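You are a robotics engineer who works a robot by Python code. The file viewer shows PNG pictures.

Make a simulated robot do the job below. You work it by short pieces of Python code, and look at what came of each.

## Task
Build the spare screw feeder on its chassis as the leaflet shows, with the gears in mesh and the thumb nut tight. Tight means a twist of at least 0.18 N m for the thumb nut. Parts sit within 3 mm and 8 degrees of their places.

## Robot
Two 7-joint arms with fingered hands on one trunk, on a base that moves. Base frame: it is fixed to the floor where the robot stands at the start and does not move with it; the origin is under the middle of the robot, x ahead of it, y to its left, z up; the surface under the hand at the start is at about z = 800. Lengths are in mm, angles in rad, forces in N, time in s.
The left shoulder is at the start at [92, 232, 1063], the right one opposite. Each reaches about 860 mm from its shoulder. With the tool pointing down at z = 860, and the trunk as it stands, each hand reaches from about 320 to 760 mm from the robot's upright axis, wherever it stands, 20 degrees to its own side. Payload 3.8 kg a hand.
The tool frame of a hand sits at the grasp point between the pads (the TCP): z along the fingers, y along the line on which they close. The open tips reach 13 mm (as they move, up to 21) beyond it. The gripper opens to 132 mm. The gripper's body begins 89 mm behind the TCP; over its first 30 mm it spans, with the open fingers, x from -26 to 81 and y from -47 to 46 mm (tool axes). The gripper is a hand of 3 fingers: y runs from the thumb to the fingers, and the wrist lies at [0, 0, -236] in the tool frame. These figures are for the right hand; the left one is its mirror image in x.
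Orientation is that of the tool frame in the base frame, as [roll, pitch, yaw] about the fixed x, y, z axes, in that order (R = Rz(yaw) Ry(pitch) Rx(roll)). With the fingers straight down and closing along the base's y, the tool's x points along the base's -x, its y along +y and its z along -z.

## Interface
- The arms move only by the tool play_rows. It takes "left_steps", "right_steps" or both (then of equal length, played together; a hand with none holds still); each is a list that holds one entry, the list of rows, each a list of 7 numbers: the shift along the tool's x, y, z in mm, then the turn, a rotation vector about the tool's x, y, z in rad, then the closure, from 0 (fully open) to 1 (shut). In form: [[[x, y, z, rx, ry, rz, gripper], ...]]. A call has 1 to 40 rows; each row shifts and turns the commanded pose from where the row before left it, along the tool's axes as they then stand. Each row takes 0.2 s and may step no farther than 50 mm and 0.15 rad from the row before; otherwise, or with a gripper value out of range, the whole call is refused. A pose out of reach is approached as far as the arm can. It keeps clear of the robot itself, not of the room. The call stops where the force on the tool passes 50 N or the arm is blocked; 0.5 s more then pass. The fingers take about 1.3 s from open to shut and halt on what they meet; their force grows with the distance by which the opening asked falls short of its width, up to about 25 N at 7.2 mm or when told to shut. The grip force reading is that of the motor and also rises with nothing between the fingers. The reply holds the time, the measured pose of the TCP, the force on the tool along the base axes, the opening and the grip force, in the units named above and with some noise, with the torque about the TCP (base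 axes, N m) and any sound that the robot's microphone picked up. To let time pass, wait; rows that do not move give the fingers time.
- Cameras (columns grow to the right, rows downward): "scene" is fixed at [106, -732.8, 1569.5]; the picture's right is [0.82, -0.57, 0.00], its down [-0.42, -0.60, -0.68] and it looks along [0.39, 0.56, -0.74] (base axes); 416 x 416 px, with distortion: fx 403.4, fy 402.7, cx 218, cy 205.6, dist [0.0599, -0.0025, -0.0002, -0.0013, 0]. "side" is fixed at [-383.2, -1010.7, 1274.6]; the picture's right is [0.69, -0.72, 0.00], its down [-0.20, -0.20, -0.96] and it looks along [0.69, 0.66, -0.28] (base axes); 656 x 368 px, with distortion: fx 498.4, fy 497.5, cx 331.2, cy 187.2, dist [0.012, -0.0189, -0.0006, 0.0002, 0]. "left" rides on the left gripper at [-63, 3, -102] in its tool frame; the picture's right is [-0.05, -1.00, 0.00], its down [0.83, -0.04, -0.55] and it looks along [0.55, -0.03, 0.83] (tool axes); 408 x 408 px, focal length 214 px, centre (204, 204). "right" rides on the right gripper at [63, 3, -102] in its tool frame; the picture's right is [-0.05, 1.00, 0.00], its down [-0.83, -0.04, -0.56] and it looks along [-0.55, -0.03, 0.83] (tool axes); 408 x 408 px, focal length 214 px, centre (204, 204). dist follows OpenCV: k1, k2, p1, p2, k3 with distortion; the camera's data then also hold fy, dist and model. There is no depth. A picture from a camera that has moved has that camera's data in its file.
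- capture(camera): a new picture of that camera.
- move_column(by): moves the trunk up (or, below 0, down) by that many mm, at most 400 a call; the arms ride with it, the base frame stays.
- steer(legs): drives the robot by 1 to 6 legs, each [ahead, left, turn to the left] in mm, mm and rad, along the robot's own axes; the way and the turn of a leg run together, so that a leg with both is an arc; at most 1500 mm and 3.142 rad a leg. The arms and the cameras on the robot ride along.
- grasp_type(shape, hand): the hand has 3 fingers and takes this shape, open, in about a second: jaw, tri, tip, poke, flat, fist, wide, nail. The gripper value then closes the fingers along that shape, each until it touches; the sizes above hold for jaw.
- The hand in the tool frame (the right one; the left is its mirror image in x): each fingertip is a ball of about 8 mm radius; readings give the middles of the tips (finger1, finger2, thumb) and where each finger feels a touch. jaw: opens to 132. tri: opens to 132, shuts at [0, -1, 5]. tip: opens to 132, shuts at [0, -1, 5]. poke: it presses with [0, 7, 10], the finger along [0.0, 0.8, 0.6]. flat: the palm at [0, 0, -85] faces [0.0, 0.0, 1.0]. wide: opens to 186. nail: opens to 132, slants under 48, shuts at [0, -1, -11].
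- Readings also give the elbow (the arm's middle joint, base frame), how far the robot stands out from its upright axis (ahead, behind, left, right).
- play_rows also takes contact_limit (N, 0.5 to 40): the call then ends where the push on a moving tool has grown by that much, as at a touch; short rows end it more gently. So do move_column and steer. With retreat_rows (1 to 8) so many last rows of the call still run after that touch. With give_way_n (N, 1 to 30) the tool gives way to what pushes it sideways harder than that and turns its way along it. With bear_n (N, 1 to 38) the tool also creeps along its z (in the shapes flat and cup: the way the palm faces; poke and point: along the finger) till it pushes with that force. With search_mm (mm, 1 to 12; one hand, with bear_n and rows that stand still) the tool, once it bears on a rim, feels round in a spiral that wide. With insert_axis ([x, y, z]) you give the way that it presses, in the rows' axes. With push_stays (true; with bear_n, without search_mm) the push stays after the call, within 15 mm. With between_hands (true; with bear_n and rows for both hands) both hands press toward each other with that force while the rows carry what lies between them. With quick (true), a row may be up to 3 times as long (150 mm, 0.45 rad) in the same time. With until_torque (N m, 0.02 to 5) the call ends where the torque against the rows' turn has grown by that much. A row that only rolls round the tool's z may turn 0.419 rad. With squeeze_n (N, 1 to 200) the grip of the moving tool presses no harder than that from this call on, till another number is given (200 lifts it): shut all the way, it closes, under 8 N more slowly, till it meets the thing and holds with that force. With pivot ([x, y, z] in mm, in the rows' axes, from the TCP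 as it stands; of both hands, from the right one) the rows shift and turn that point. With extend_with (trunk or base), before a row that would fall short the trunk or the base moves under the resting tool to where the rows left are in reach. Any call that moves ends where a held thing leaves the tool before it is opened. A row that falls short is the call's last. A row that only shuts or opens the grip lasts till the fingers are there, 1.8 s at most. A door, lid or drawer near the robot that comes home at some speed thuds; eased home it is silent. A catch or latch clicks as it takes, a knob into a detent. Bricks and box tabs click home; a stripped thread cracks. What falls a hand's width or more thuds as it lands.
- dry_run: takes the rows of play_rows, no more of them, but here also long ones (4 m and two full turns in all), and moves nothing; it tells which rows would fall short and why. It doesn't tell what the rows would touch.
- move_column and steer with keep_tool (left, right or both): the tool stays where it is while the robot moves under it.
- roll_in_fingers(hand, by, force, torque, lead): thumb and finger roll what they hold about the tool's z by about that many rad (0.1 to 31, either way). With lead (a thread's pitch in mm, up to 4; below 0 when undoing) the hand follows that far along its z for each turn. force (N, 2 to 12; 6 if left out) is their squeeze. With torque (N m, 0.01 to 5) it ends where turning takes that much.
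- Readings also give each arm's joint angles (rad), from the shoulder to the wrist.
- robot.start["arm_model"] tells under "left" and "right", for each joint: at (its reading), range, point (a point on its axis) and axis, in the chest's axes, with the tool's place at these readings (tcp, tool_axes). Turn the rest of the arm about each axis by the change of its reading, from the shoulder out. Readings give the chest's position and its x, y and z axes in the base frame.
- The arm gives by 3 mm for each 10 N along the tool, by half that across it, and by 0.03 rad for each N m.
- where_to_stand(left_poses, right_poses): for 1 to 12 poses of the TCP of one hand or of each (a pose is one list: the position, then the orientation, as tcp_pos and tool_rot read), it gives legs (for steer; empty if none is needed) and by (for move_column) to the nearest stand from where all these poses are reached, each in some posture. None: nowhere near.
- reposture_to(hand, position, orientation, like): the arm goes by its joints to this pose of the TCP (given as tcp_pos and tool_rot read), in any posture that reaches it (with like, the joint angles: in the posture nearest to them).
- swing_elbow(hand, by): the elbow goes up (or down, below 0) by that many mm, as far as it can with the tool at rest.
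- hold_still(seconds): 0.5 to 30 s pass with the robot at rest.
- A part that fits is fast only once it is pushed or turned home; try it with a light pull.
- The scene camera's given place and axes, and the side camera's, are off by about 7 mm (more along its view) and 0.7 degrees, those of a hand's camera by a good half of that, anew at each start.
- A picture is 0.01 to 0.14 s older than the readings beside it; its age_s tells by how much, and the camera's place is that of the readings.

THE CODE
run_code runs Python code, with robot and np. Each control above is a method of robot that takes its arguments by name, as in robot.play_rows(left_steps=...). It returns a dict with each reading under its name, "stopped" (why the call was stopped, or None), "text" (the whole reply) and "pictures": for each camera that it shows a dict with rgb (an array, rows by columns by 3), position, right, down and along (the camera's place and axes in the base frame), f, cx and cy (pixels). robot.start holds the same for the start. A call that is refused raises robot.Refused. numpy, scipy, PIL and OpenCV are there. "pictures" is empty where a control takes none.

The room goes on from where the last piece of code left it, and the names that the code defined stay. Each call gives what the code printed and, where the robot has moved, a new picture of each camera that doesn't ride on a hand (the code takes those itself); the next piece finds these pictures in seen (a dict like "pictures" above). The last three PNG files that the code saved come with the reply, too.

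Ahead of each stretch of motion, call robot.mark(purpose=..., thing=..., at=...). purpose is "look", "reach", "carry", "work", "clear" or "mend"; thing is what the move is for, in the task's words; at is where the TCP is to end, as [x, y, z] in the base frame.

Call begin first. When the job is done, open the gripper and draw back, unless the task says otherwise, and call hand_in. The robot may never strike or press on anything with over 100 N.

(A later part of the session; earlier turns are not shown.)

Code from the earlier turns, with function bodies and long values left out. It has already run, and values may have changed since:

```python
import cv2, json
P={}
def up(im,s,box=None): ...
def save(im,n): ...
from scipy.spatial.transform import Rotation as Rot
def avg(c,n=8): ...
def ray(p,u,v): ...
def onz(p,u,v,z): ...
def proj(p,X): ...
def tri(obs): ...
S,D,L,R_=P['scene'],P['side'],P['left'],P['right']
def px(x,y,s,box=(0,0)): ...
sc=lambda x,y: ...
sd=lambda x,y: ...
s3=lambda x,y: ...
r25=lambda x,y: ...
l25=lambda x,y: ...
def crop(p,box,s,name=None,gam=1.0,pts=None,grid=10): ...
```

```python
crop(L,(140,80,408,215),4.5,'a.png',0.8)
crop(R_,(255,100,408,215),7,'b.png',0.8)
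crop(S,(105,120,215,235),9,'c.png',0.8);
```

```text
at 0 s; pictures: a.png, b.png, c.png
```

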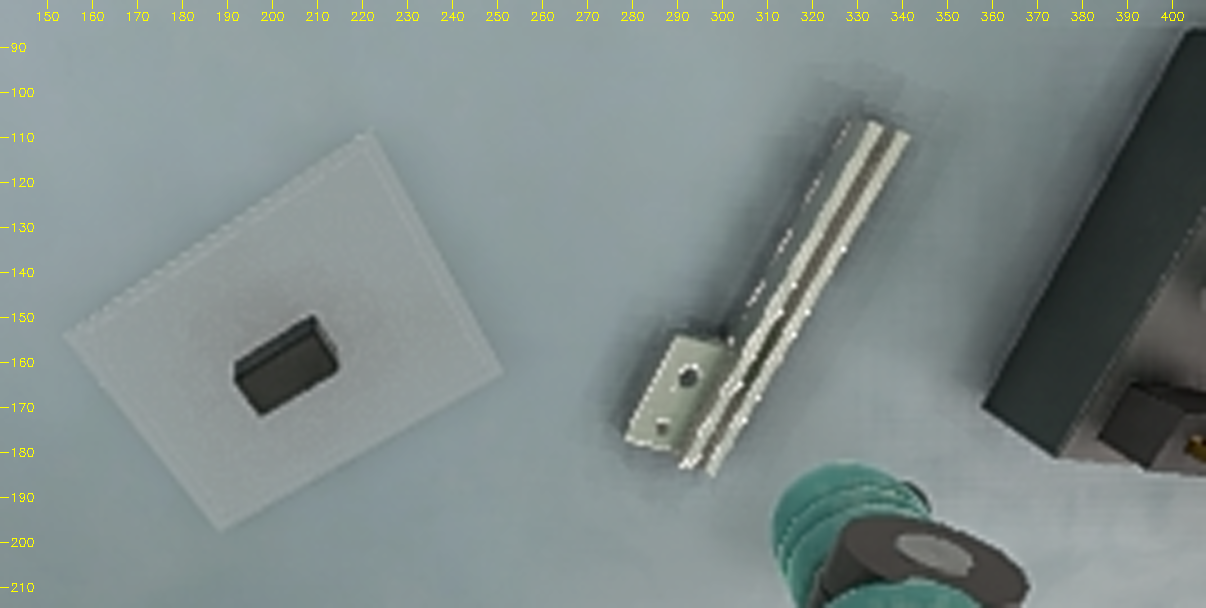

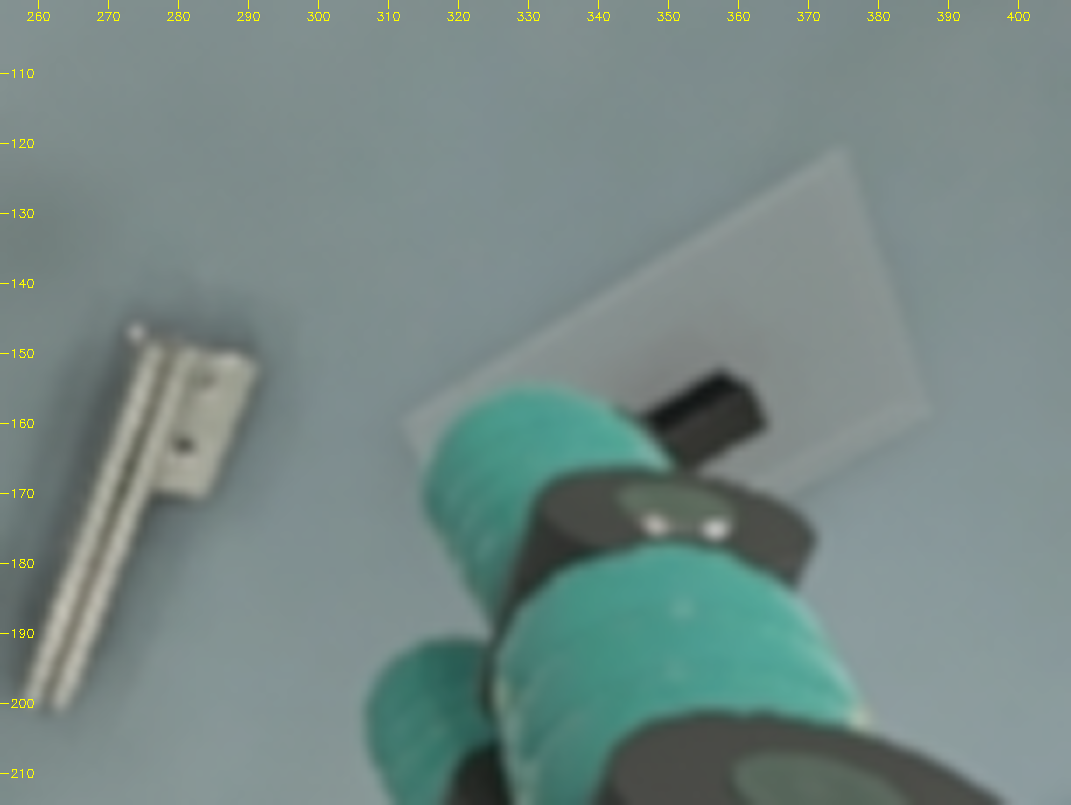

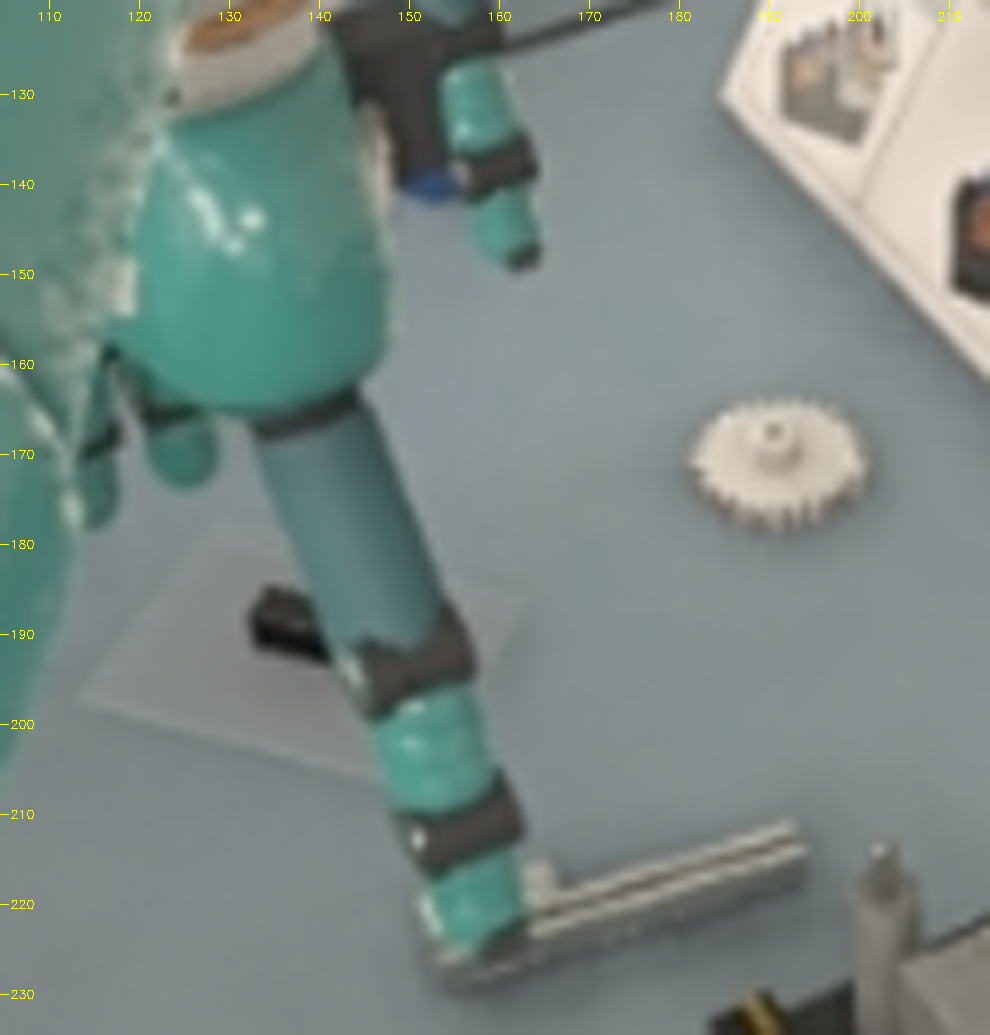

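```python
from scipy.optimize import least_squares
V={'S0':dict(S,cam='scene'),'D0':dict(D,cam='side'),'L0':dict(L,cam='left'),'R0':dict(R_,cam='right')}
OBS=[]  # (point, view, u, v, sigma)
def add(view,s,box,d,sig=0.5):
    for k,(x,y) in d.items():
        global OBS
        OBS=[o for o in OBS if not(o[0]==k and o[1]==view)]
        OBS.append((k,view,*px(x,y,s,box),sig))
add('S0',8,(135,200),dict(cA=(707,857),cB=(708,720),cC=(1056,537),cD=(871,327),cE=(537,503),cF=(360,305),cG=(367,380),cH=(675,157),pin1=(712,583),pin2=(835,520),post=(544,115),blk=(633,301),lBR=(1036,103),railE=(472,102)))
add('D0',10,(295,190),dict(cA=(703,768),cB=(707,490),cC=(1040,367),cD=(765,273),cF=(130,381),cG=(131,517),pin1=(657,448),pin2=(776,403),post=(351,74),blk=(494,213)))
add('R0',5.5,(90,100),dict(cA=(193,347),cB=(127,440),cC=(203,716),cD=(446,716),cE=(415,438),cF=(762,392),cG=(752,347),cH=(745,662),pin1=(286,502),pin2=(305,603),post=(709,663),blk=(512,598),lBR=(694,838),railE=(944,556),railH=(1051,349),pinion=(517,852)))
add('L0',4.5,(140,80),dict(cG=(983,407),cF=(1057,457),railE=(890,126),railH=(689,377),lid1=(62,336),lid2=(371,129),lid3=(504,373),lid4=(221,531)))
add('R0',7,(255,100),dict(lid3=(401,421),lid4=(845,146),lid1=(932,410)),0.8)
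add('S0',9,(105,120),dict(lid4=(78,697),lid2=(530,598)),0.8)
add('S0',9,(105,120),dict(gear=(774,431),lBL=(720,96)))
add('D0',7,(215,170),dict(lid4=(93,371),lid3=(375,386),lid2=(432,309),gear=(586,213),lBL=(474,123)),0.8)
add('L0',2.5,(0,0),dict(gear=(556,5)))
add('S0',7,(175,30),dict(lTL=(355,57),lTR=(1068,545)))
add('D0',5,(270,90),dict(lTL=(232,70),lTR=(738,143),lBR=(540,645),pinion=(652,663),nut=(864,936),red=(1100,812)))
add('S0',3,(0,0),dict(pinion=(847,686),nut=(882,1050),red=(1086,917)),0.8)
# known points (fingertips), world
def Rm(r): return Rot.from_euler('xyz',r).as_matrix()
st=robot.start
FIX={}
def tipsw(r,h): return [np.array(r[h+'_tcp_pos'])+Rm(r[h+'_tool_rot'])@np.array(t) for t in r[h+'_fingertips']]
for h in ['left','right']:
    for i,t in enumerate(tipsw(st,h)): 
        print(h,i,t,[proj(V[k],t)[0].round(1) for k in V])
SAMEZ=[['cA','cG'],['cB','cC','cD','cE'],['cF','cH'],['lid1','lid2','lid3','lid4'],['lBL','lBR'],['lTL','lTR'],['pin1','pin2']]
VERT=[('cA','cB'),('cG','cF')]
CAL={c:np.zeros(6) for c in ['scene','side','left','right']}
def corr(p,c=None,extra=None):
    c=CAL[p['cam']] if c is None else c
    if extra is not None: c=c+extra
    M=np.stack([p['right'],p['down'],p['along']],1)
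    U,_,Vt=np.linalg.svd(M);M=U@Vt
    M2=M@Rot.from_rotvec(c[:3]).as_matrix()
    q=dict(p);q['position']=np.array(p['position'])+M@c[3:];q['right'],q['down'],q['along']=M2.T
    return q
PT={}; VX={}
def BA(verbose=True):
    names=sorted({o[0] for o in OBS}-set(FIX))
    cams=list(CAL); hv=[v for v in V if V[v]['cam'] in('left','right') and any(o[1]==v for o in OBS)]
    for n in names:
        if n not in PT:
            ob=[(corr(V[o[1]]),o[2],o[3]) for o in OBS if o[0]==n]
            PT[n]=tri(ob)[0] if len(ob)>1 else onz(*ob[0],820)
    x0=np.concatenate([CAL[c] for c in cams]+[VX.get(v,np.zeros(6)) for v in hv]+[PT[n] for n in names])
    nc=6*len(cams)+6*len(hv)
    byv={}
    for o in OBS: byv.setdefault(o[1],[]).append(o)
    def un(x):
        C={c:x[6*i:6*i+6] for i,c in enumerate(cams)}
        E={v:x[24+6*i:30+6*i] for i,v in enumerate(hv)}
        Q={n:x[nc+3*i:nc+3*i+3] for i,n in enumerate(names)};Q.update(FIX);return C,E,Q
    def f(x,det=False):
        C,E,Q=un(x);r=[];dd=[]
        for v,os_ in byv.items():
            q=corr(V[v],C[V[v]['cam']],E.get(v))
            e=proj(q,[Q[o[0]] for o in os_])-np.array([[o[2],o[3]] for o in os_])
            r.append((e/np.array([[o[4]] for o in os_])).ravel())
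            if det: dd+=[(o[0],v,ee.round(1)) for o,ee in zip(os_,e)]
        if det: return dd
        for c in cams:
            k=1 if c in('scene','side') else 0.6
            r.append(C[c]/(k*np.array([.009,.009,.009,5,5,8])))
        for v in hv: r.append(E[v]/np.array([.0015,.0015,.0015,.4,.4,.4]))
        for g in SAMEZ:
            g=[n for n in g if n in Q]
            if len(g)>1: z=np.array([Q[n][2] for n in g]);r.append((z-z.mean())/0.15)
        for a,b in VERT:
            if a in Q and b in Q: r.append((Q[a]-Q[b])[:2]/0.2)
        r.append(np.array(EXTRA(Q),float))
        return np.concatenate(r)
    s=least_squares(f,x0,x_scale='jac',loss='soft_l1',f_scale=2)
    C,E,Q=un(s.x);CAL.update(C);VX.update(E);PT.update(Q)
    if verbose:
        print('cost',s.cost,len(s.fun)-len(s.x))
        for c in cams: print(c,np.degrees(C[c][:3]).round(2),C[c][3:].round(1))
        print([d for d in f(s.x,True) if np.abs(d[2]).max()>1.0])
        for n in names: print(n,PT[n].round(1))
EXTRA=lambda Q:[0]
BA()
```

```text
left 0 [451.0816455  111.22226414 982.54403513] [array([139.8, 104.3]), array([249.2, 149. ]), array([ 68. , 166.3]), array([480.6, 256.5])]
left 1 [427.08231328 110.78386326 982.84379801] [array([131.3, 107.3]), array([242.3, 150.2]), array([ 80.4, 203.8]), array([493.7, 242.9])]
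left 2 [439.31976408 -38.29775787 984.35543308] [array([165.2, 135.4]), array([280.7, 157.2]), array([333.6, 198.9]), array([365.4, 255.5])]
right 0 [ 277.13799972 -161.29670366 1063.16756604] [array([118.2, 165.5]), array([259.6, 142.6]), array([470.5, 458. ]), array([335.6, 166.2])]
right 1 [ 300.0386988  -160.61009805 1063.44425098] [array([129.2, 160.5]), array([267.7, 141. ]), array([496. , 452.5]), array([326. , 201.5])]
right 2 [ 287.95139831 -310.60204548 1065.04514796] [array([163.1, 211.2]), array([311. , 151.1]), array([690.6, 461.2]), array([ 73.4, 197. ])]
cost 20.13404277843205 89
scene [1.18 0.23 0.14] [ 5.1 -1.5  0.7]
side [-0.45 -0.21 -0.08] [ 1.7 -1.   0.9]
left [0.05 0.09 0.07] [ 1.2 -0.6  0.3]
right [-0.31  0.06  0.27] [ 1.9 -2.6 -3.9]
[('cE', 'S0', array([ 0.3, -1.1]))]
blk [ 423.2 -273.5  887.6]
cA [ 372.8 -382.3  801.1]
cB [ 372.8 -382.3  865.9]
cC [ 480.2 -388.5  865.9]
cD [ 484.3 -304.8  865.9]
cE [ 376.8 -298.9  865.9]
cF [ 382.5 -194.   836.6]
cG [ 382.5 -194.   801.1]
cH [ 490.7 -199.6  836.6]
gear [550.4  24.1 815.5]
lBL [639.4 201.3 801.5]
lBR [ 618.6 -220.   801.5]
lTL [ 792.8  196.7 1060.2]
lTR [ 771.4 -225.9 1060.2]
lid1 [391.2 103.7 801.1]
lid2 [455.5  13.7 801.1]
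lid3 [386.1 -35.9 801.1]
lid4 [322.2  53.6 801.1]
nut [ 427.2 -540.1  812.4]
pin1 [ 401.5 -343.8  857. ]
pin2 [ 440.2 -346.1  857. ]
pinion [ 610.5 -298.1  814.7]
post [ 434.4 -216.2  906.5]
railE [ 465. -124.  811.]
railH [388.6 -93.8 803.6]
red [ 609.2 -549.2  810.9]
at 0 s; pictures: none, as the robot has not moved
```

```python
from scipy.spatial.transform import Slerp
from scipy.interpolate import PchipInterpolator
G={'left':0.0,'right':0.0}
def state(n=4):
    rs=[robot.capture(camera='side') for i in range(n)]
    r=dict(rs[-1])
    if 'left_tcp_pos' not in r: return None
    for h in('left','right'):
        r[h+'_tcp_pos']=np.mean([q[h+'_tcp_pos'] for q in rs],0)
        r[h+'_R']=Rot.from_euler('xyz',[q[h+'_tool_rot'] for q in rs]).mean().as_matrix()
        r[h+'_force']=np.mean([q[h+'_force'] for q in rs],0)
    return r
r=state(); print(None if r is None else (r['left_tcp_pos'],r['left_R']))
def pose(h):
    r=state();return r[h+'_tcp_pos'],r[h+'_R']
DOWN=np.diag([-1.,1,-1])
def Rz(a): return Rot.from_euler('z',a,degrees=True).as_matrix()
def Ry(a): return Rot.from_euler('y',a,degrees=True).as_matrix()
def Rx(a): return Rot.from_euler('x',a,degrees=True).as_matrix()
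def down(yaw=0,pitch=0): return Rz(yaw)@Ry(-pitch)@DOWN   # pitch>0: fingers lean forward
def path(p0,R0,g0,wps,v=36,w=0.13,n=None,ease=True):
    """wps: list of (pos,R,grip); smooth path through them"""
    Ps=[np.array(p0,float)];Rs=[R0];Gs=[g0]
    for p,R,g in wps:
        Ps.append(Ps[-1] if p is None else np.array(p,float));Rs.append(Rs[-1] if R is None else R);Gs.append(Gs[-1] if g is None else g)
    t=[0]
    for i in range(1,len(Ps)):
        a=Rot.from_matrix(Rs[i-1].T@Rs[i]).magnitude()
        t.append(t[-1]+max(np.linalg.norm(Ps[i]-Ps[i-1])/v,a/w,abs(Gs[i]-Gs[i-1])/0.15,0.3))
    t=np.array(t);ip=PchipInterpolator(t,np.array(Ps));sl=Slerp(t,Rot.from_matrix(np.array(Rs)))
    N=n or int(np.ceil(t[-1]))+(1 if ease else 0)
    while True:
        wt=np.ones(N)
        if ease and N>=4: wt[0]=0.5;wt[-1]=0.35;wt[-2]=0.7
        ts=np.minimum(np.cumsum(wt)/wt.sum()*t[-1],t[-1])
        rows=[];p,R=Ps[0],Rs[0]
        for s in ts:
            p2=ip(s);R2=sl(s).as_matrix()
            rows.append([*(R.T@(p2-p)),*Rot.from_matrix(R.T@R2).as_rotvec(),float(np.interp(s,t,Gs))]);p,R=p2,R2
        a=np.array(rows)
        if np.linalg.norm(a[:,:3],axis=1).max()<49.5 and np.linalg.norm(a[:,3:6],axis=1).max()<0.149: return [[float(x) for x in r] for r in rows]
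        N+=1
def brief(r,h):
    print('t',r['clock'],'stopped:',r['stopped'],'|',h,r[h+'_tcp_pos'],r[h+'_tool_rot'],'F',r[h+'_force'],'T',r[h+'_ft_torque'],'w',r[h+'_grip_width'],'gf',r[h+'_grasp_force'],'j',r[h+'_joint angles'])
    skip=('clock','left_','right_','trunk travel','robot x','stands out','chest ')
    for l in r['text'].split('\n'):
        if not l.startswith(skip) or (l.startswith(h) and any(k in l for k in('touch','mean','feel'))): print('   ',l)
def go(h,wps,v=36,w=0.13,dry=False,ease=True,tail=0,**kw):
    p,R=pose(h);rows=path(p,R,G[h],wps,v,w,ease=ease)
    rows+=[[0,0,0,0,0,0,rows[-1][6]]]*tail
    if dry:
        print(len(rows),robot.dry_run(**{h+'_steps':[rows]})['text']);return
    for i in range(0,len(rows),40):
        r=robot.play_rows(**{h+'_steps':[rows[i:i+40]]},**kw);G[h]=rows[i:i+40][-1][6]
        if r['stopped']: break
    brief(r,h);return r
def snap(c,name,n=6):
    ps=[robot.capture(camera=c) for i in range(n)]
    pp=[q['pictures'][c] for q in ps]
    p=dict(pp[-1]);p['rgb']=np.clip(np.mean([q['rgb'].astype(float) for q in pp],0)+.5,0,255).astype(np.uint8)
    for k in('position','right','down','along'): p[k]=np.mean([q[k] for q in pp],0)
    p['cam']=c
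    if c in('left','right'):
        p['tcp']=np.mean([q[c+'_tcp_pos'] for q in ps],0);p['R']=Rot.from_euler('xyz',[q[c+'_tool_rot'] for q in ps]).mean().as_matrix();p['tips']=np.mean([q[c+'_fingertips'] for q in ps],0)
    V[name]=p;return p
def cv(name): return corr(V[name],None,VX.get(name))
go('left',[([640,60,975],down(-3,85),0)],dry=True)
go('left',[([640,60,975],down(-3,85),0),([630,-100,975],down(-3,85),0)],dry=True)
for h in ['left','right']:
    for i,t in enumerate(tipsw(st,h)): 
        print(h,i,[proj(cv(k),t)[0].round(1) for k in V])
```

```text
None
Traceback (most recent call last):
  File "code7", line 68, in <module>
    go('left',[([640,60,975],down(-3,85),0)],dry=True)
    ~~^^^^^^^^^^^^^^^^^^^^^^^^^^^^^^^^^^^^^^^^^^^^^^^^
  File "code7", line 50, in go
    p,R=pose(h);rows=path(p,R,G[h],wps,v,w,ease=ease)
        ~~~~^^^
  File "code7", line 16, in pose
    r=state();return r[h+'_tcp_pos'],r[h+'_R']
                     ~^^^^^^^^^^^^^^
TypeError: 'NoneType' object is not subscriptable
at 0 s; pictures: none, as the robot has not moved
```

```python
r=robot.capture(camera='left'); print(r.keys(), r['text'])
r=robot.dry_run(left_steps=[[[0,0,0,0,0,0,0]]]); print(r.keys(), r['text'])
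print([m for m in dir(robot) if not m.startswith('_')])
for i in range(4): print(robot.capture(camera='left')['pictures']['left']['position'])
```

```text
dict_keys(['stopped', 'text', 'taken', 'pictures']) taken
dict_keys(['stopped', 'text', 'every row is in reach', 'left fingertips at the last pose, as now bent (base frame)', 'pictures']) every row is in reach
left fingertips at the last pose, as now bent (base frame): [[450.0, 111.0, 982.0], [426.0, 111.0, 982.0], [438.0, -38.0, 983.0]]
['Refused', 'start']
[ 501.7   40.6 1089.6]
[ 501.7   40.6 1089.6]
[ 501.7   40.6 1089.6]
[ 501.7   40.6 1089.6]
at 0 s; pictures: scene, side
```

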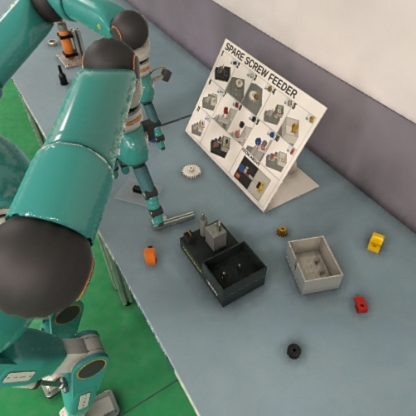

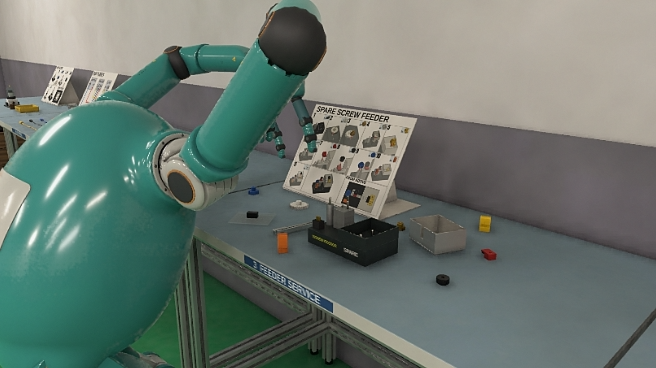

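```python
def camM(p):
    M=np.stack([p['right'],p['down'],p['along']],1);U,_,Vt=np.linalg.svd(M);return U@Vt
MS={'left':[],'right':[]}
def learn_mount(r,h,p=None):
    p=p or robot.capture(camera=h)['pictures'][h]
    R=Rm(r[h+'_tool_rot']);MS[h].append((R.T@(np.array(p['position'])-r[h+'_tcp_pos']),R.T@camM(p)))
def mount(h): return np.mean([m[0] for m in MS[h]],0),Rot.from_matrix(np.array([m[1] for m in MS[h]])).mean().as_matrix()
for h in MS: learn_mount(st,h);print(mount(h))
def tool_of(p,h):
    t,M=mount(h);R=camM(p)@M.T;return np.array(p['position'])-R@t,R
def pose(h): return tool_of(robot.capture(camera=h)['pictures'][h],h)
LAST=st
def go(h,wps,v=36,w=0.13,dry=False,ease=True,tail=0,**kw):
    global LAST
    p,R=pose(h);rows=path(p,R,G[h],wps,v,w,ease=ease)
    rows+=[[0,0,0,0,0,0,rows[-1][6]]]*tail
    if dry:
        print(len(rows),robot.dry_run(**{h+'_steps':[rows]})['text']);return
    for i in range(0,len(rows),40):
        r=robot.play_rows(**{h+'_steps':[rows[i:i+40]]},**kw);G[h]=rows[i:i+40][-1][6]
        if r['stopped']: break
    LAST=r;brief(r,h);return r
def snap(c,name,n=6):
    pp=[robot.capture(camera=c)['pictures'][c] for i in range(n)]
    p=dict(pp[-1]);p['rgb']=np.clip(np.mean([q['rgb'].astype(float) for q in pp],0)+.5,0,255).astype(np.uint8)
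    for k in('position','right','down','along'): p[k]=np.mean([q[k] for q in pp],0)
    p['cam']=c
    if c in('left','right'):
        p['tcp'],p['R']=tool_of(p,c);p['tips']=np.array(LAST[c+'_fingertips'])
    V[name]=p;return p
go('left',[([640,60,975],down(-3,85),0)],dry=True)
go('left',[([640,60,975],down(-3,85),0),([630,-100,975],down(-3,85),0)],dry=True)
for h in ['left','right']:
    for i,t in enumerate(tipsw(st,h)): 
        print(h,i,[proj(cv(k),t)[0].round(1) for k in V])
T6=tipsw(st,'left')+tipsw(st,'right')
def circ(im,q,X,rad,s,box=(0,0),col=(255,0,255)):
    # silhouette of a ball
    o=np.array(q['position']);d=np.array(X)-o;D_=np.linalg.norm(d);d/=D_
    a=np.cross(d,[0.3,0.5,0.8]);a/=np.linalg.norm(a);b=np.cross(d,a);al=np.arcsin(rad/D_)
    th=np.linspace(0,2*np.pi,60)[:,None]
    uv=proj(q,o+100*(d*np.cos(al)+np.sin(al)*(a*np.cos(th)+b*np.sin(th))))
    cv2.polylines(im,[np.round(((uv-box[:2]+0.5)*s-0.5)*8).astype(np.int32)],True,col,1,cv2.LINE_AA,3)
for nm,box,s,fn,TT in [('S0',(105,120,215,235),9,'a.png',T6),('L0',(30,130,370,250),4,'b.png',T6[:3]),('R0',(30,130,370,250),4,'c.png',T6[3:])]:
    im=crop(V[nm],box,s)
    for t in TT: circ(im,cv(nm),t,8,s,box)
    save(im,fn)
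```

```text
(array([ -62.50581355,    3.66066747, -101.59784833]), array([[-0.05101522,  0.8315498 ,  0.5531025 ],
       [-0.99869725, -0.04185691, -0.02918565],
       [-0.00111816, -0.55387086,  0.83260184]]))
(array([  62.8052653 ,    4.30201075, -102.63981369]), array([[-0.05147329, -0.82946848, -0.55617672],
       [ 0.99867302, -0.04366826, -0.02729985],
       [-0.0016429 , -0.5568439 ,  0.83061554]]))
13 every row is in reach
left fingertips at the last pose, as now bent (base frame): [[649.0, 134.0, 986.0], [647.0, 134.0, 962.0], [639.0, -15.0, 974.0]]
17 every row is in reach
left fingertips at the last pose, as now bent (base frame): [[639.0, -26.0, 986.0], [637.0, -26.0, 962.0], [629.0, -175.0, 975.0]]
left 0 [array([136.2, 113.8]), array([250.4, 145.3]), array([ 64.8, 167.7]), array([474.4, 255. ])]
left 1 [array([127.7, 116.8]), array([243.5, 146.5]), array([ 77.6, 205.2]), array([487. , 241.7])]
left 2 [array([161.3, 144.6]), array([281.8, 153.6]), array([331.4, 200. ]), array([361.2, 254.6])]
right 0 [array([113.7, 174.8]), array([260.6, 139. ]), array([469.1, 459. ]), array([327.5, 170.3])]
right 1 [array([124.8, 169.9]), array([268.7, 137.4]), array([494.5, 453.6]), array([318.9, 204. ])]
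right 2 [array([158.3, 220.6]), array([312. , 147.6]), array([688.7, 461.5]), array([ 73.8, 201.1])]
at 0 s; pictures: scene, side, a.png, b.png, c.png
```

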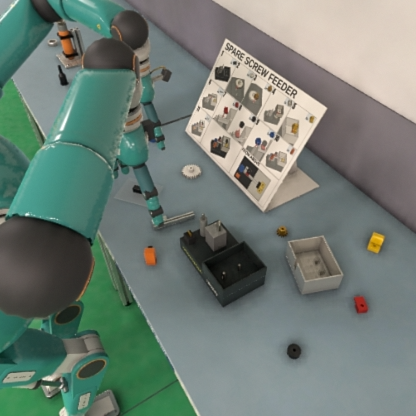

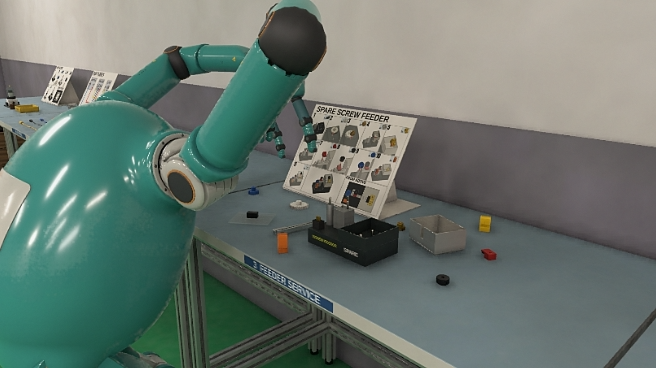

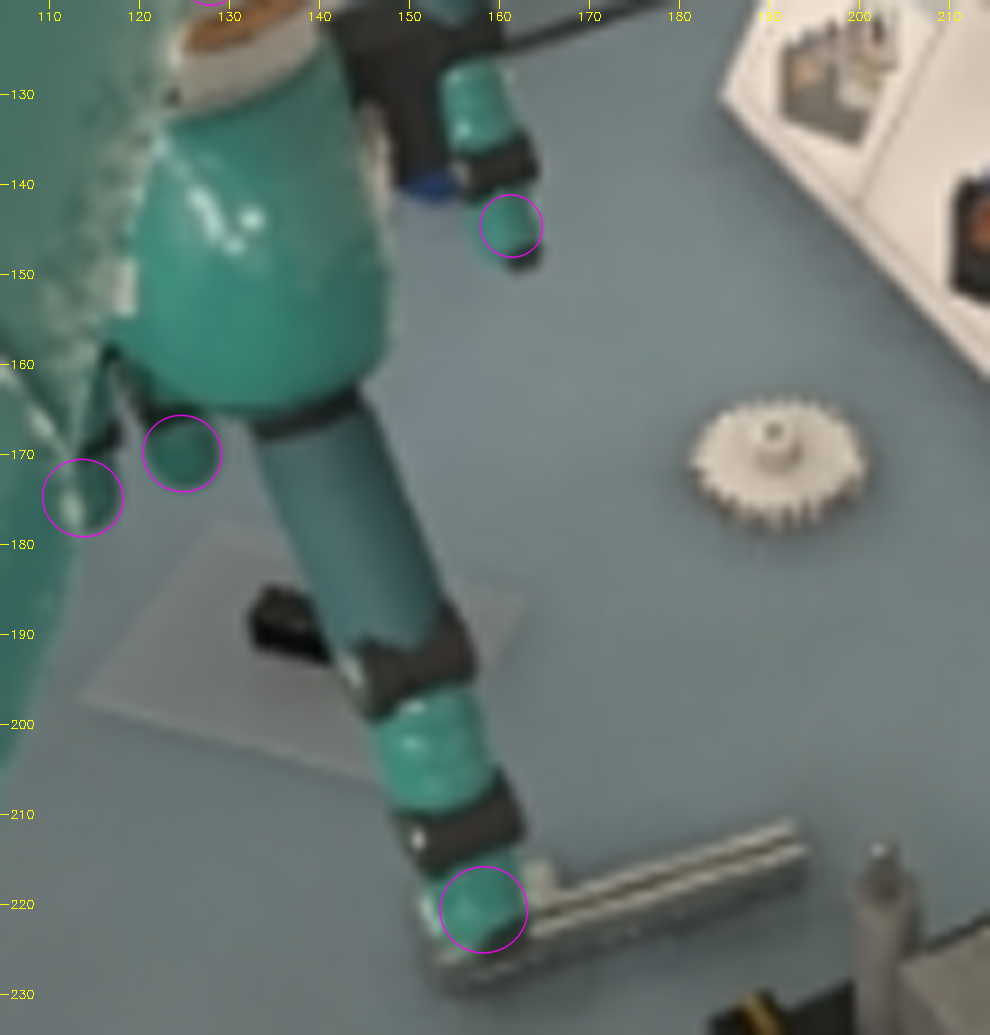

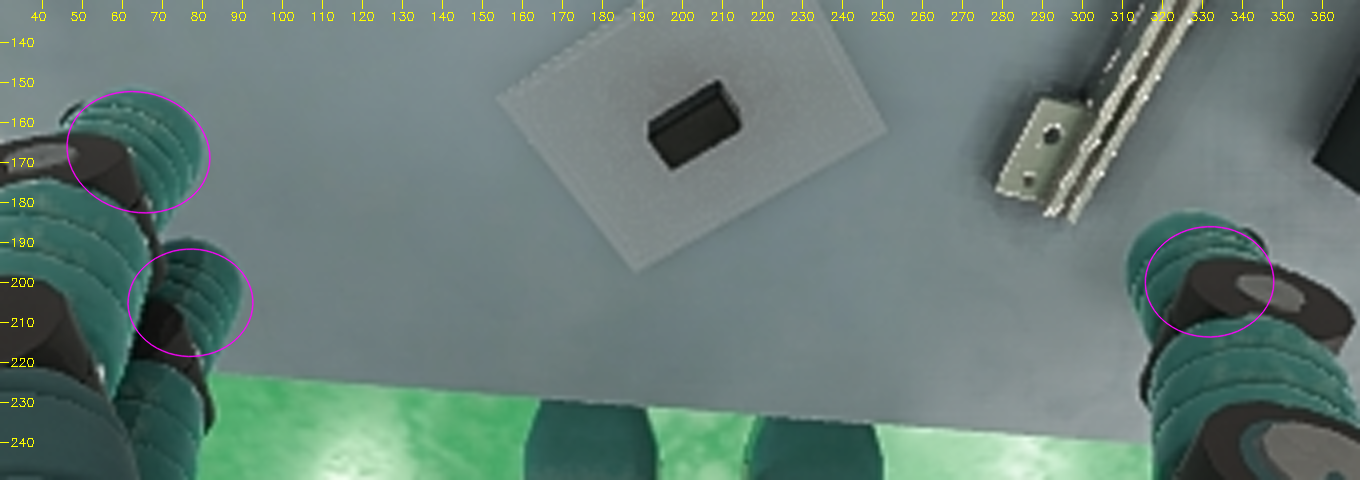

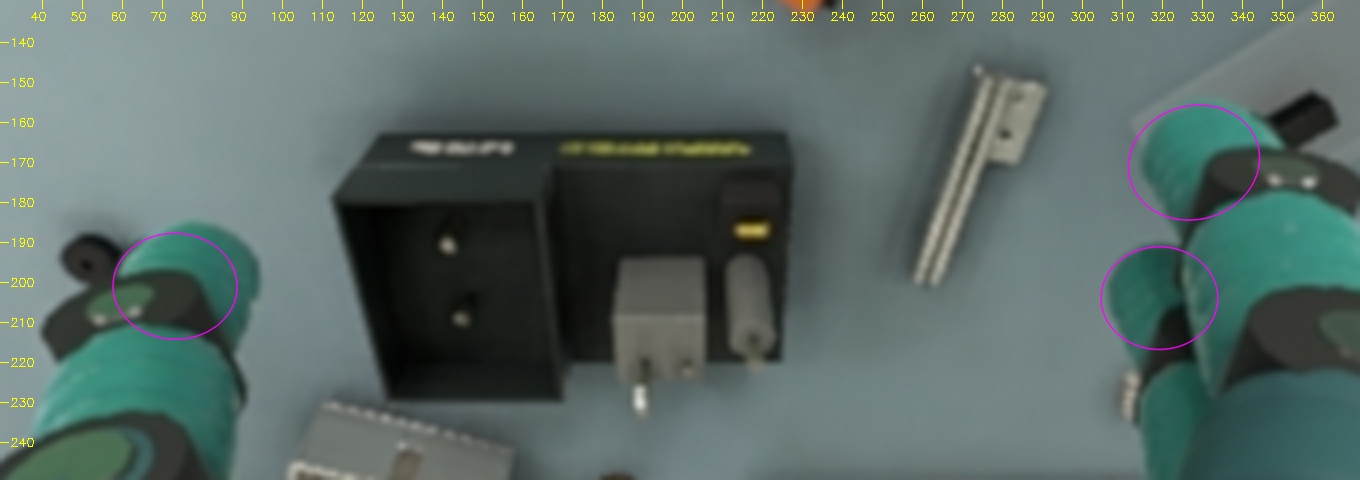

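```python
def vcam(h,p,R):
    t,M=mount(h);C=R@M
    return corr(dict(position=np.array(p)+R@t,right=C[:,0],down=C[:,1],along=C[:,2],f=213.7,cx=204.,cy=204.,cam=h))
LO=PT['lBL'].copy();LU=PT['lBR']-LO;LV=PT['lTL']-LO;LN=np.cross(LU,LV);LN/=np.linalg.norm(LN);print(LN)
def leaf(a,b): return LO+a*LU+b*LV
p1=np.array([650,-105,935]);R1=down(-3,88)
q=vcam('left',p1,R1)
print('cam dist',(q['position']-LO)@LN,'tips',[(p1+R1@np.array(t)-LO)@LN-8 for t in st['left_fingertips']])
for b in(0.9,0.6,0.3,0.03): print(b,proj(q,[leaf(a,b) for a in(0.2,0.4,0.6,0.8,1)]).round(0).tolist())
go('left',[(p1,R1,0)],dry=True)
```

```text
[-0.85902046  0.04238951  0.51018328]
cam dist 164.74084531639156 tips [np.float64(38.71889164824884), np.float64(27.466582436737887), np.float64(35.02018505884138)]
0.9 [[-120.0, -29.0], [8.0, -20.0], [131.0, -11.0], [250.0, -3.0], [364.0, 6.0]]
0.6 [[-107.0, 108.0], [14.0, 115.0], [131.0, 121.0], [244.0, 126.0], [353.0, 132.0]]
0.3 [[-96.0, 233.0], [19.0, 236.0], [131.0, 240.0], [238.0, 244.0], [343.0, 247.0]]
0.03 [[-87.0, 335.0], [23.0, 337.0], [130.0, 338.0], [234.0, 340.0], [334.0, 342.0]]
13 every row is in reach
left fingertips at the last pose, as now bent (base frame): [[658.0, -32.0, 946.0], [657.0, -32.0, 922.0], [649.0, -180.0, 934.0]]
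at 0 s; pictures: scene, side
```

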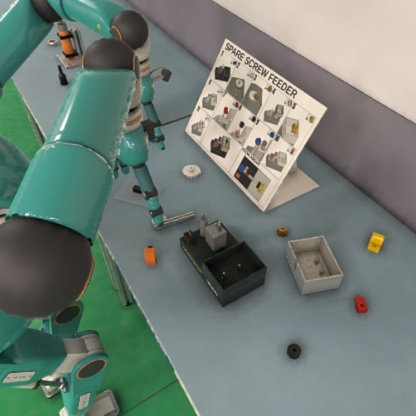

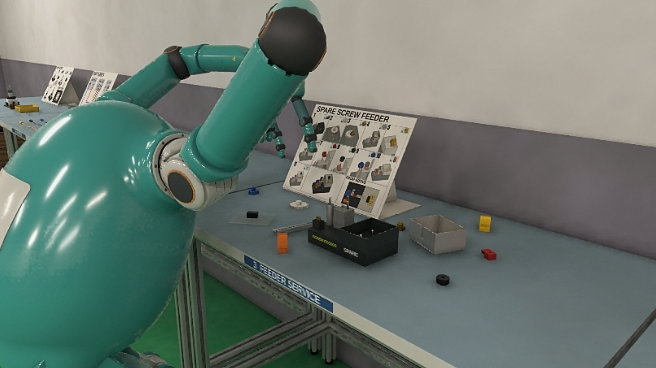

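```python
p1=np.array([652,-105,945])
robot.mark(purpose='look',thing='leaflet',at=p1.tolist())
r=go('left',[(p1,R1,0)]);print(r['left_elbow'],r['chest position'],r['robot x, y, heading'],r['right_tcp_pos'])
for h in MS: learn_mount(r,h)
p=snap('left','L1',10)
crop(p,(0,0,408,408),3,'a.png',grid=0);
```

```text
t 3.1 stopped: None | left [651.5, -105.7, 945.5] [3.123, 1.54, 3.068] F [-0.7, -1.3, 0.6] T [-0.01, 0.0, -0.02] w 132.0 gf 0.1 j [2.443, 0.295, -2.061, 1.623, -2.749, 1.518, 0.738]
    left joints allow a turn about the tool's z of: [4.189, -2.269]
[390.5, 132.9, 1143.3] [47.1, -0.6, 1046.6] [-0.2, -0.1, 0.006] [288.3, -235.2, 1069.1]
at 3 s; pictures: scene, side, a.png
```

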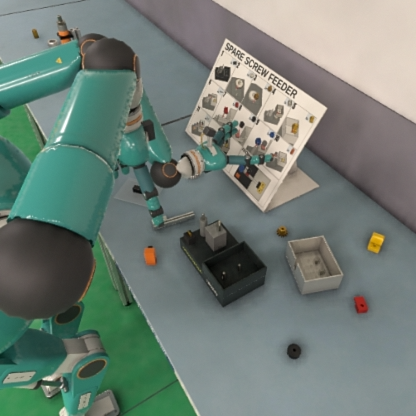

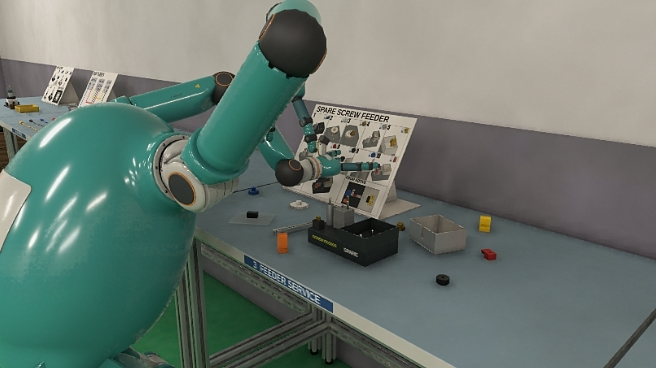

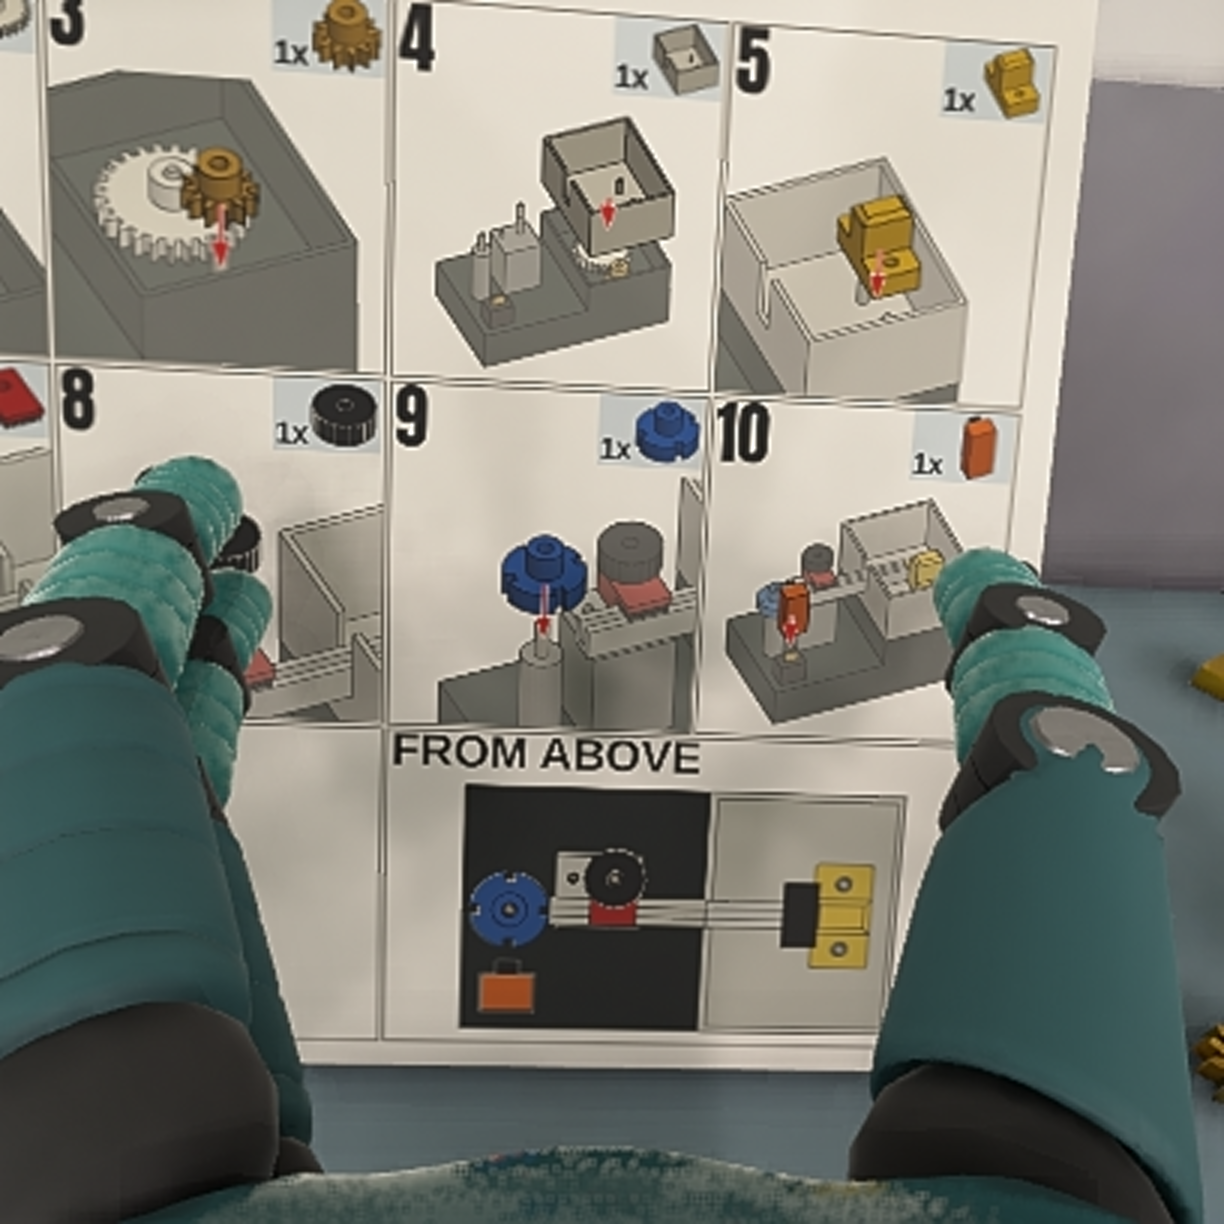

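```python
p=V['L1']
crop(p,(130,0,360,135),5.5,'a.png',grid=0);crop(p,(130,125,345,250),6,'b.png',grid=0);crop(p,(140,250,315,355),7,'c.png',0.7,grid=0);
```

```text
at 3 s; pictures: a.png, b.png, c.png
```

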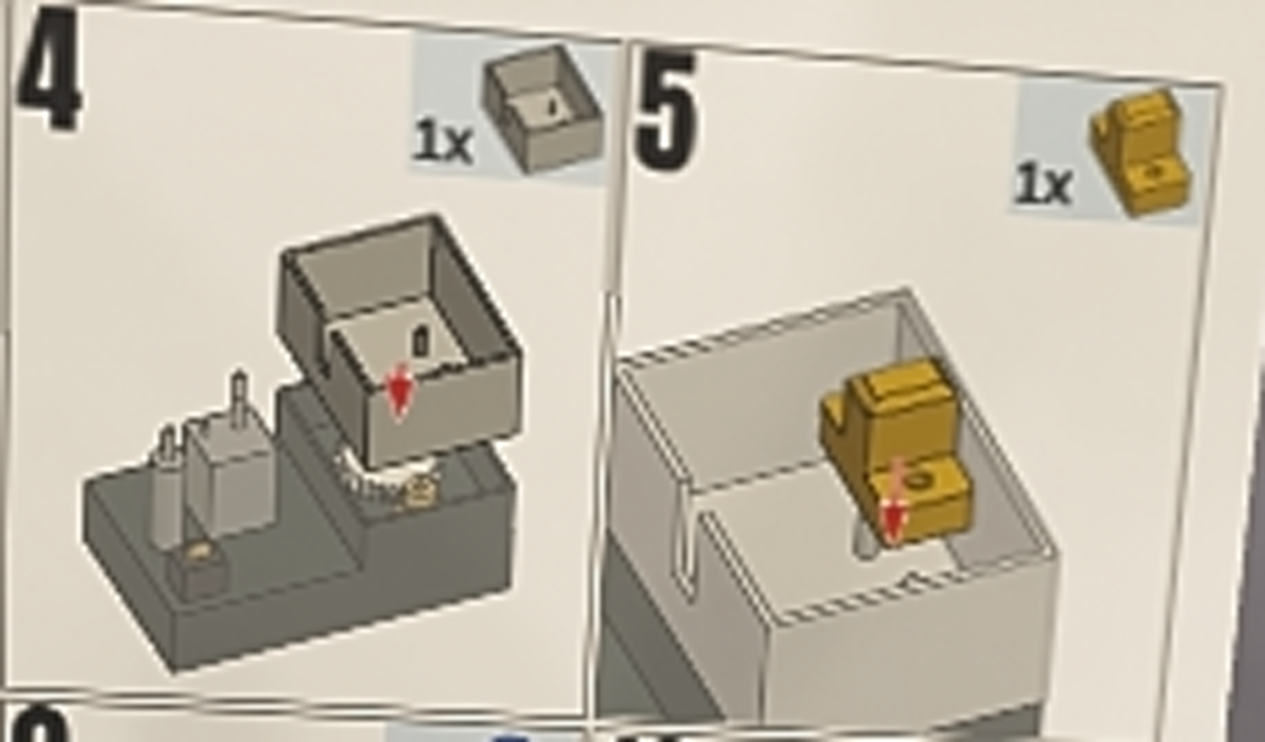

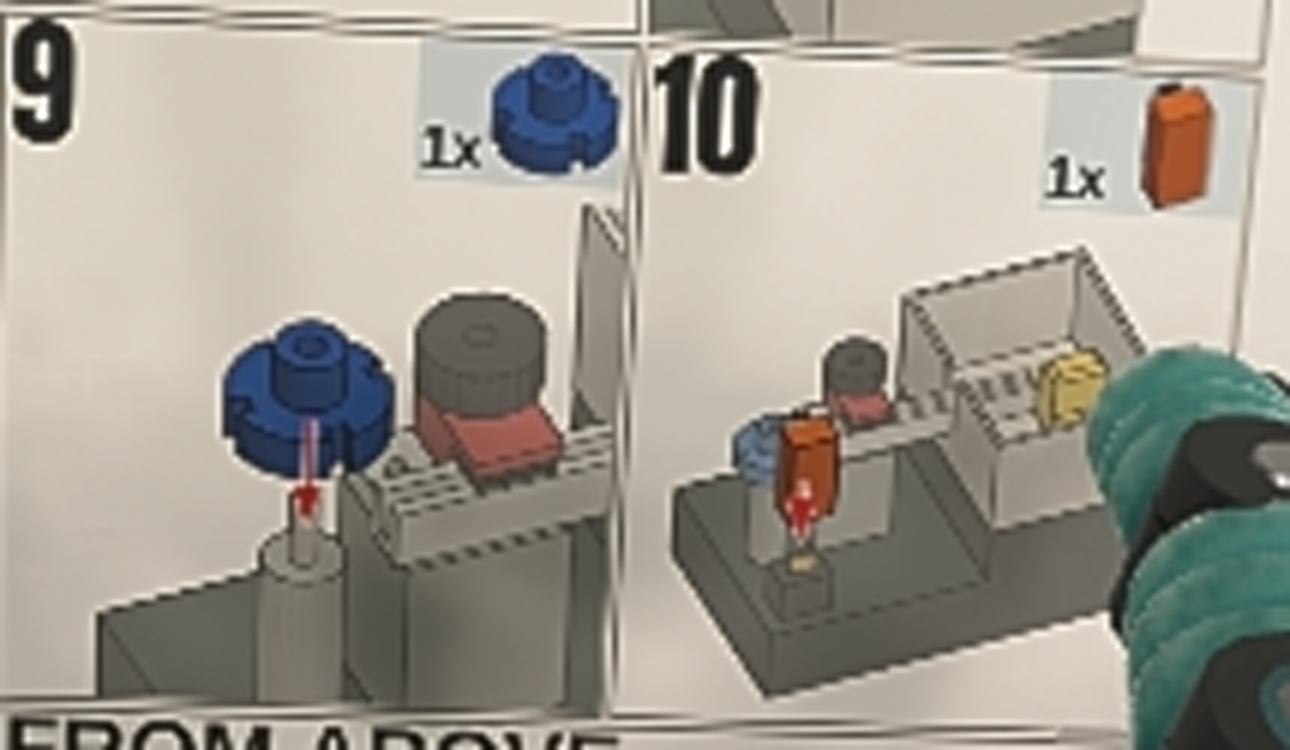

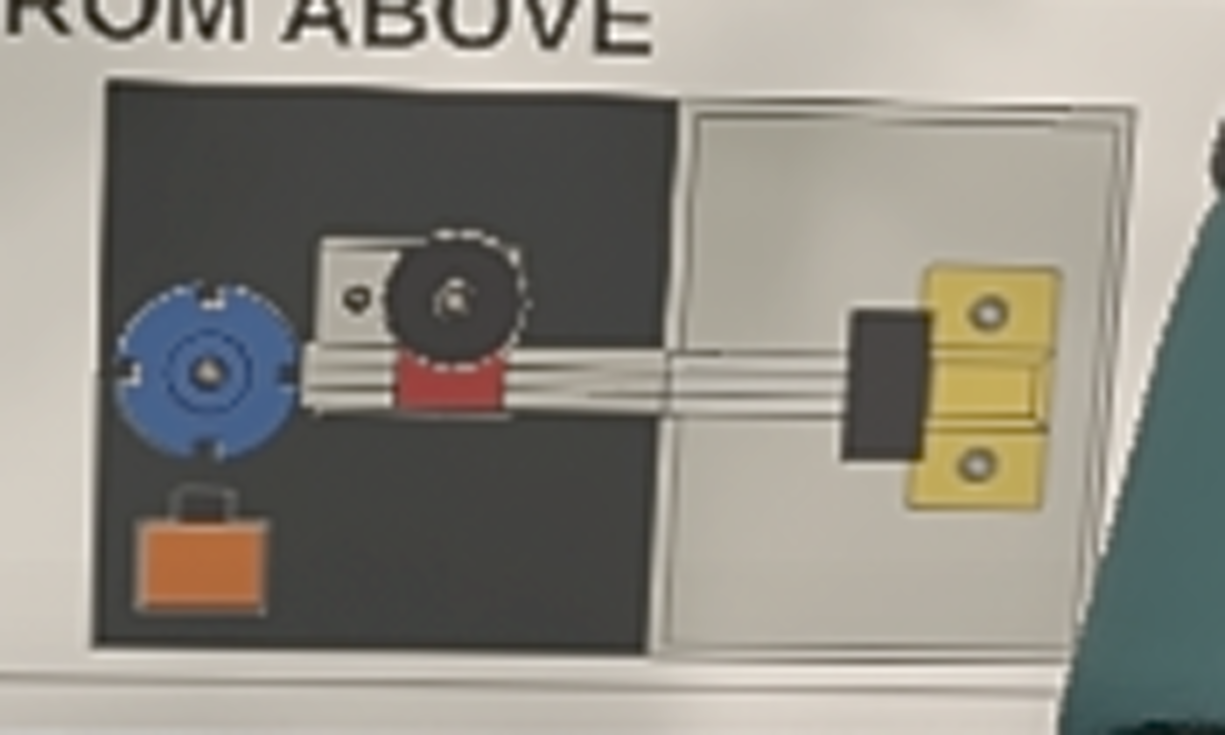

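```python
p2=np.array([660,90,945])
robot.mark(purpose='look',thing='leaflet',at=p2.tolist())
r=go('left',[(p2,R1,0)]);print(r['left_elbow'])
for h in MS: learn_mount(r,h)
p=snap('left','L2',10)
crop(p,(0,0,408,408),3,'a.png',grid=0);crop(p,(60,0,340,135),4.5,'b.png',grid=0);crop(p,(70,110,330,360),5,'c.png',grid=0);
```

```text
t 4.8 stopped: None | left [658.1, 70.4, 945.1] [-3.089, 1.532, -3.141] F [0.5, -0.5, 0.2] T [0.02, 0.0, 0.01] w 132.0 gf 0.0 j [2.672, 0.487, -2.566, 2.014, -2.868, 1.431, 1.216]
    left hand out of reach, approached as far as the arm can: row 6 (row 6: joint 3, 5 at its end (1 is at the shoulder); short by 9.0 mm and 0.0 rad)
    left joints allow a turn about the tool's z of: [4.189, -1.745]
[369.9, 192.7, 1224.1]
at 5 s; pictures: scene, side, a.png, b.png, c.png
```

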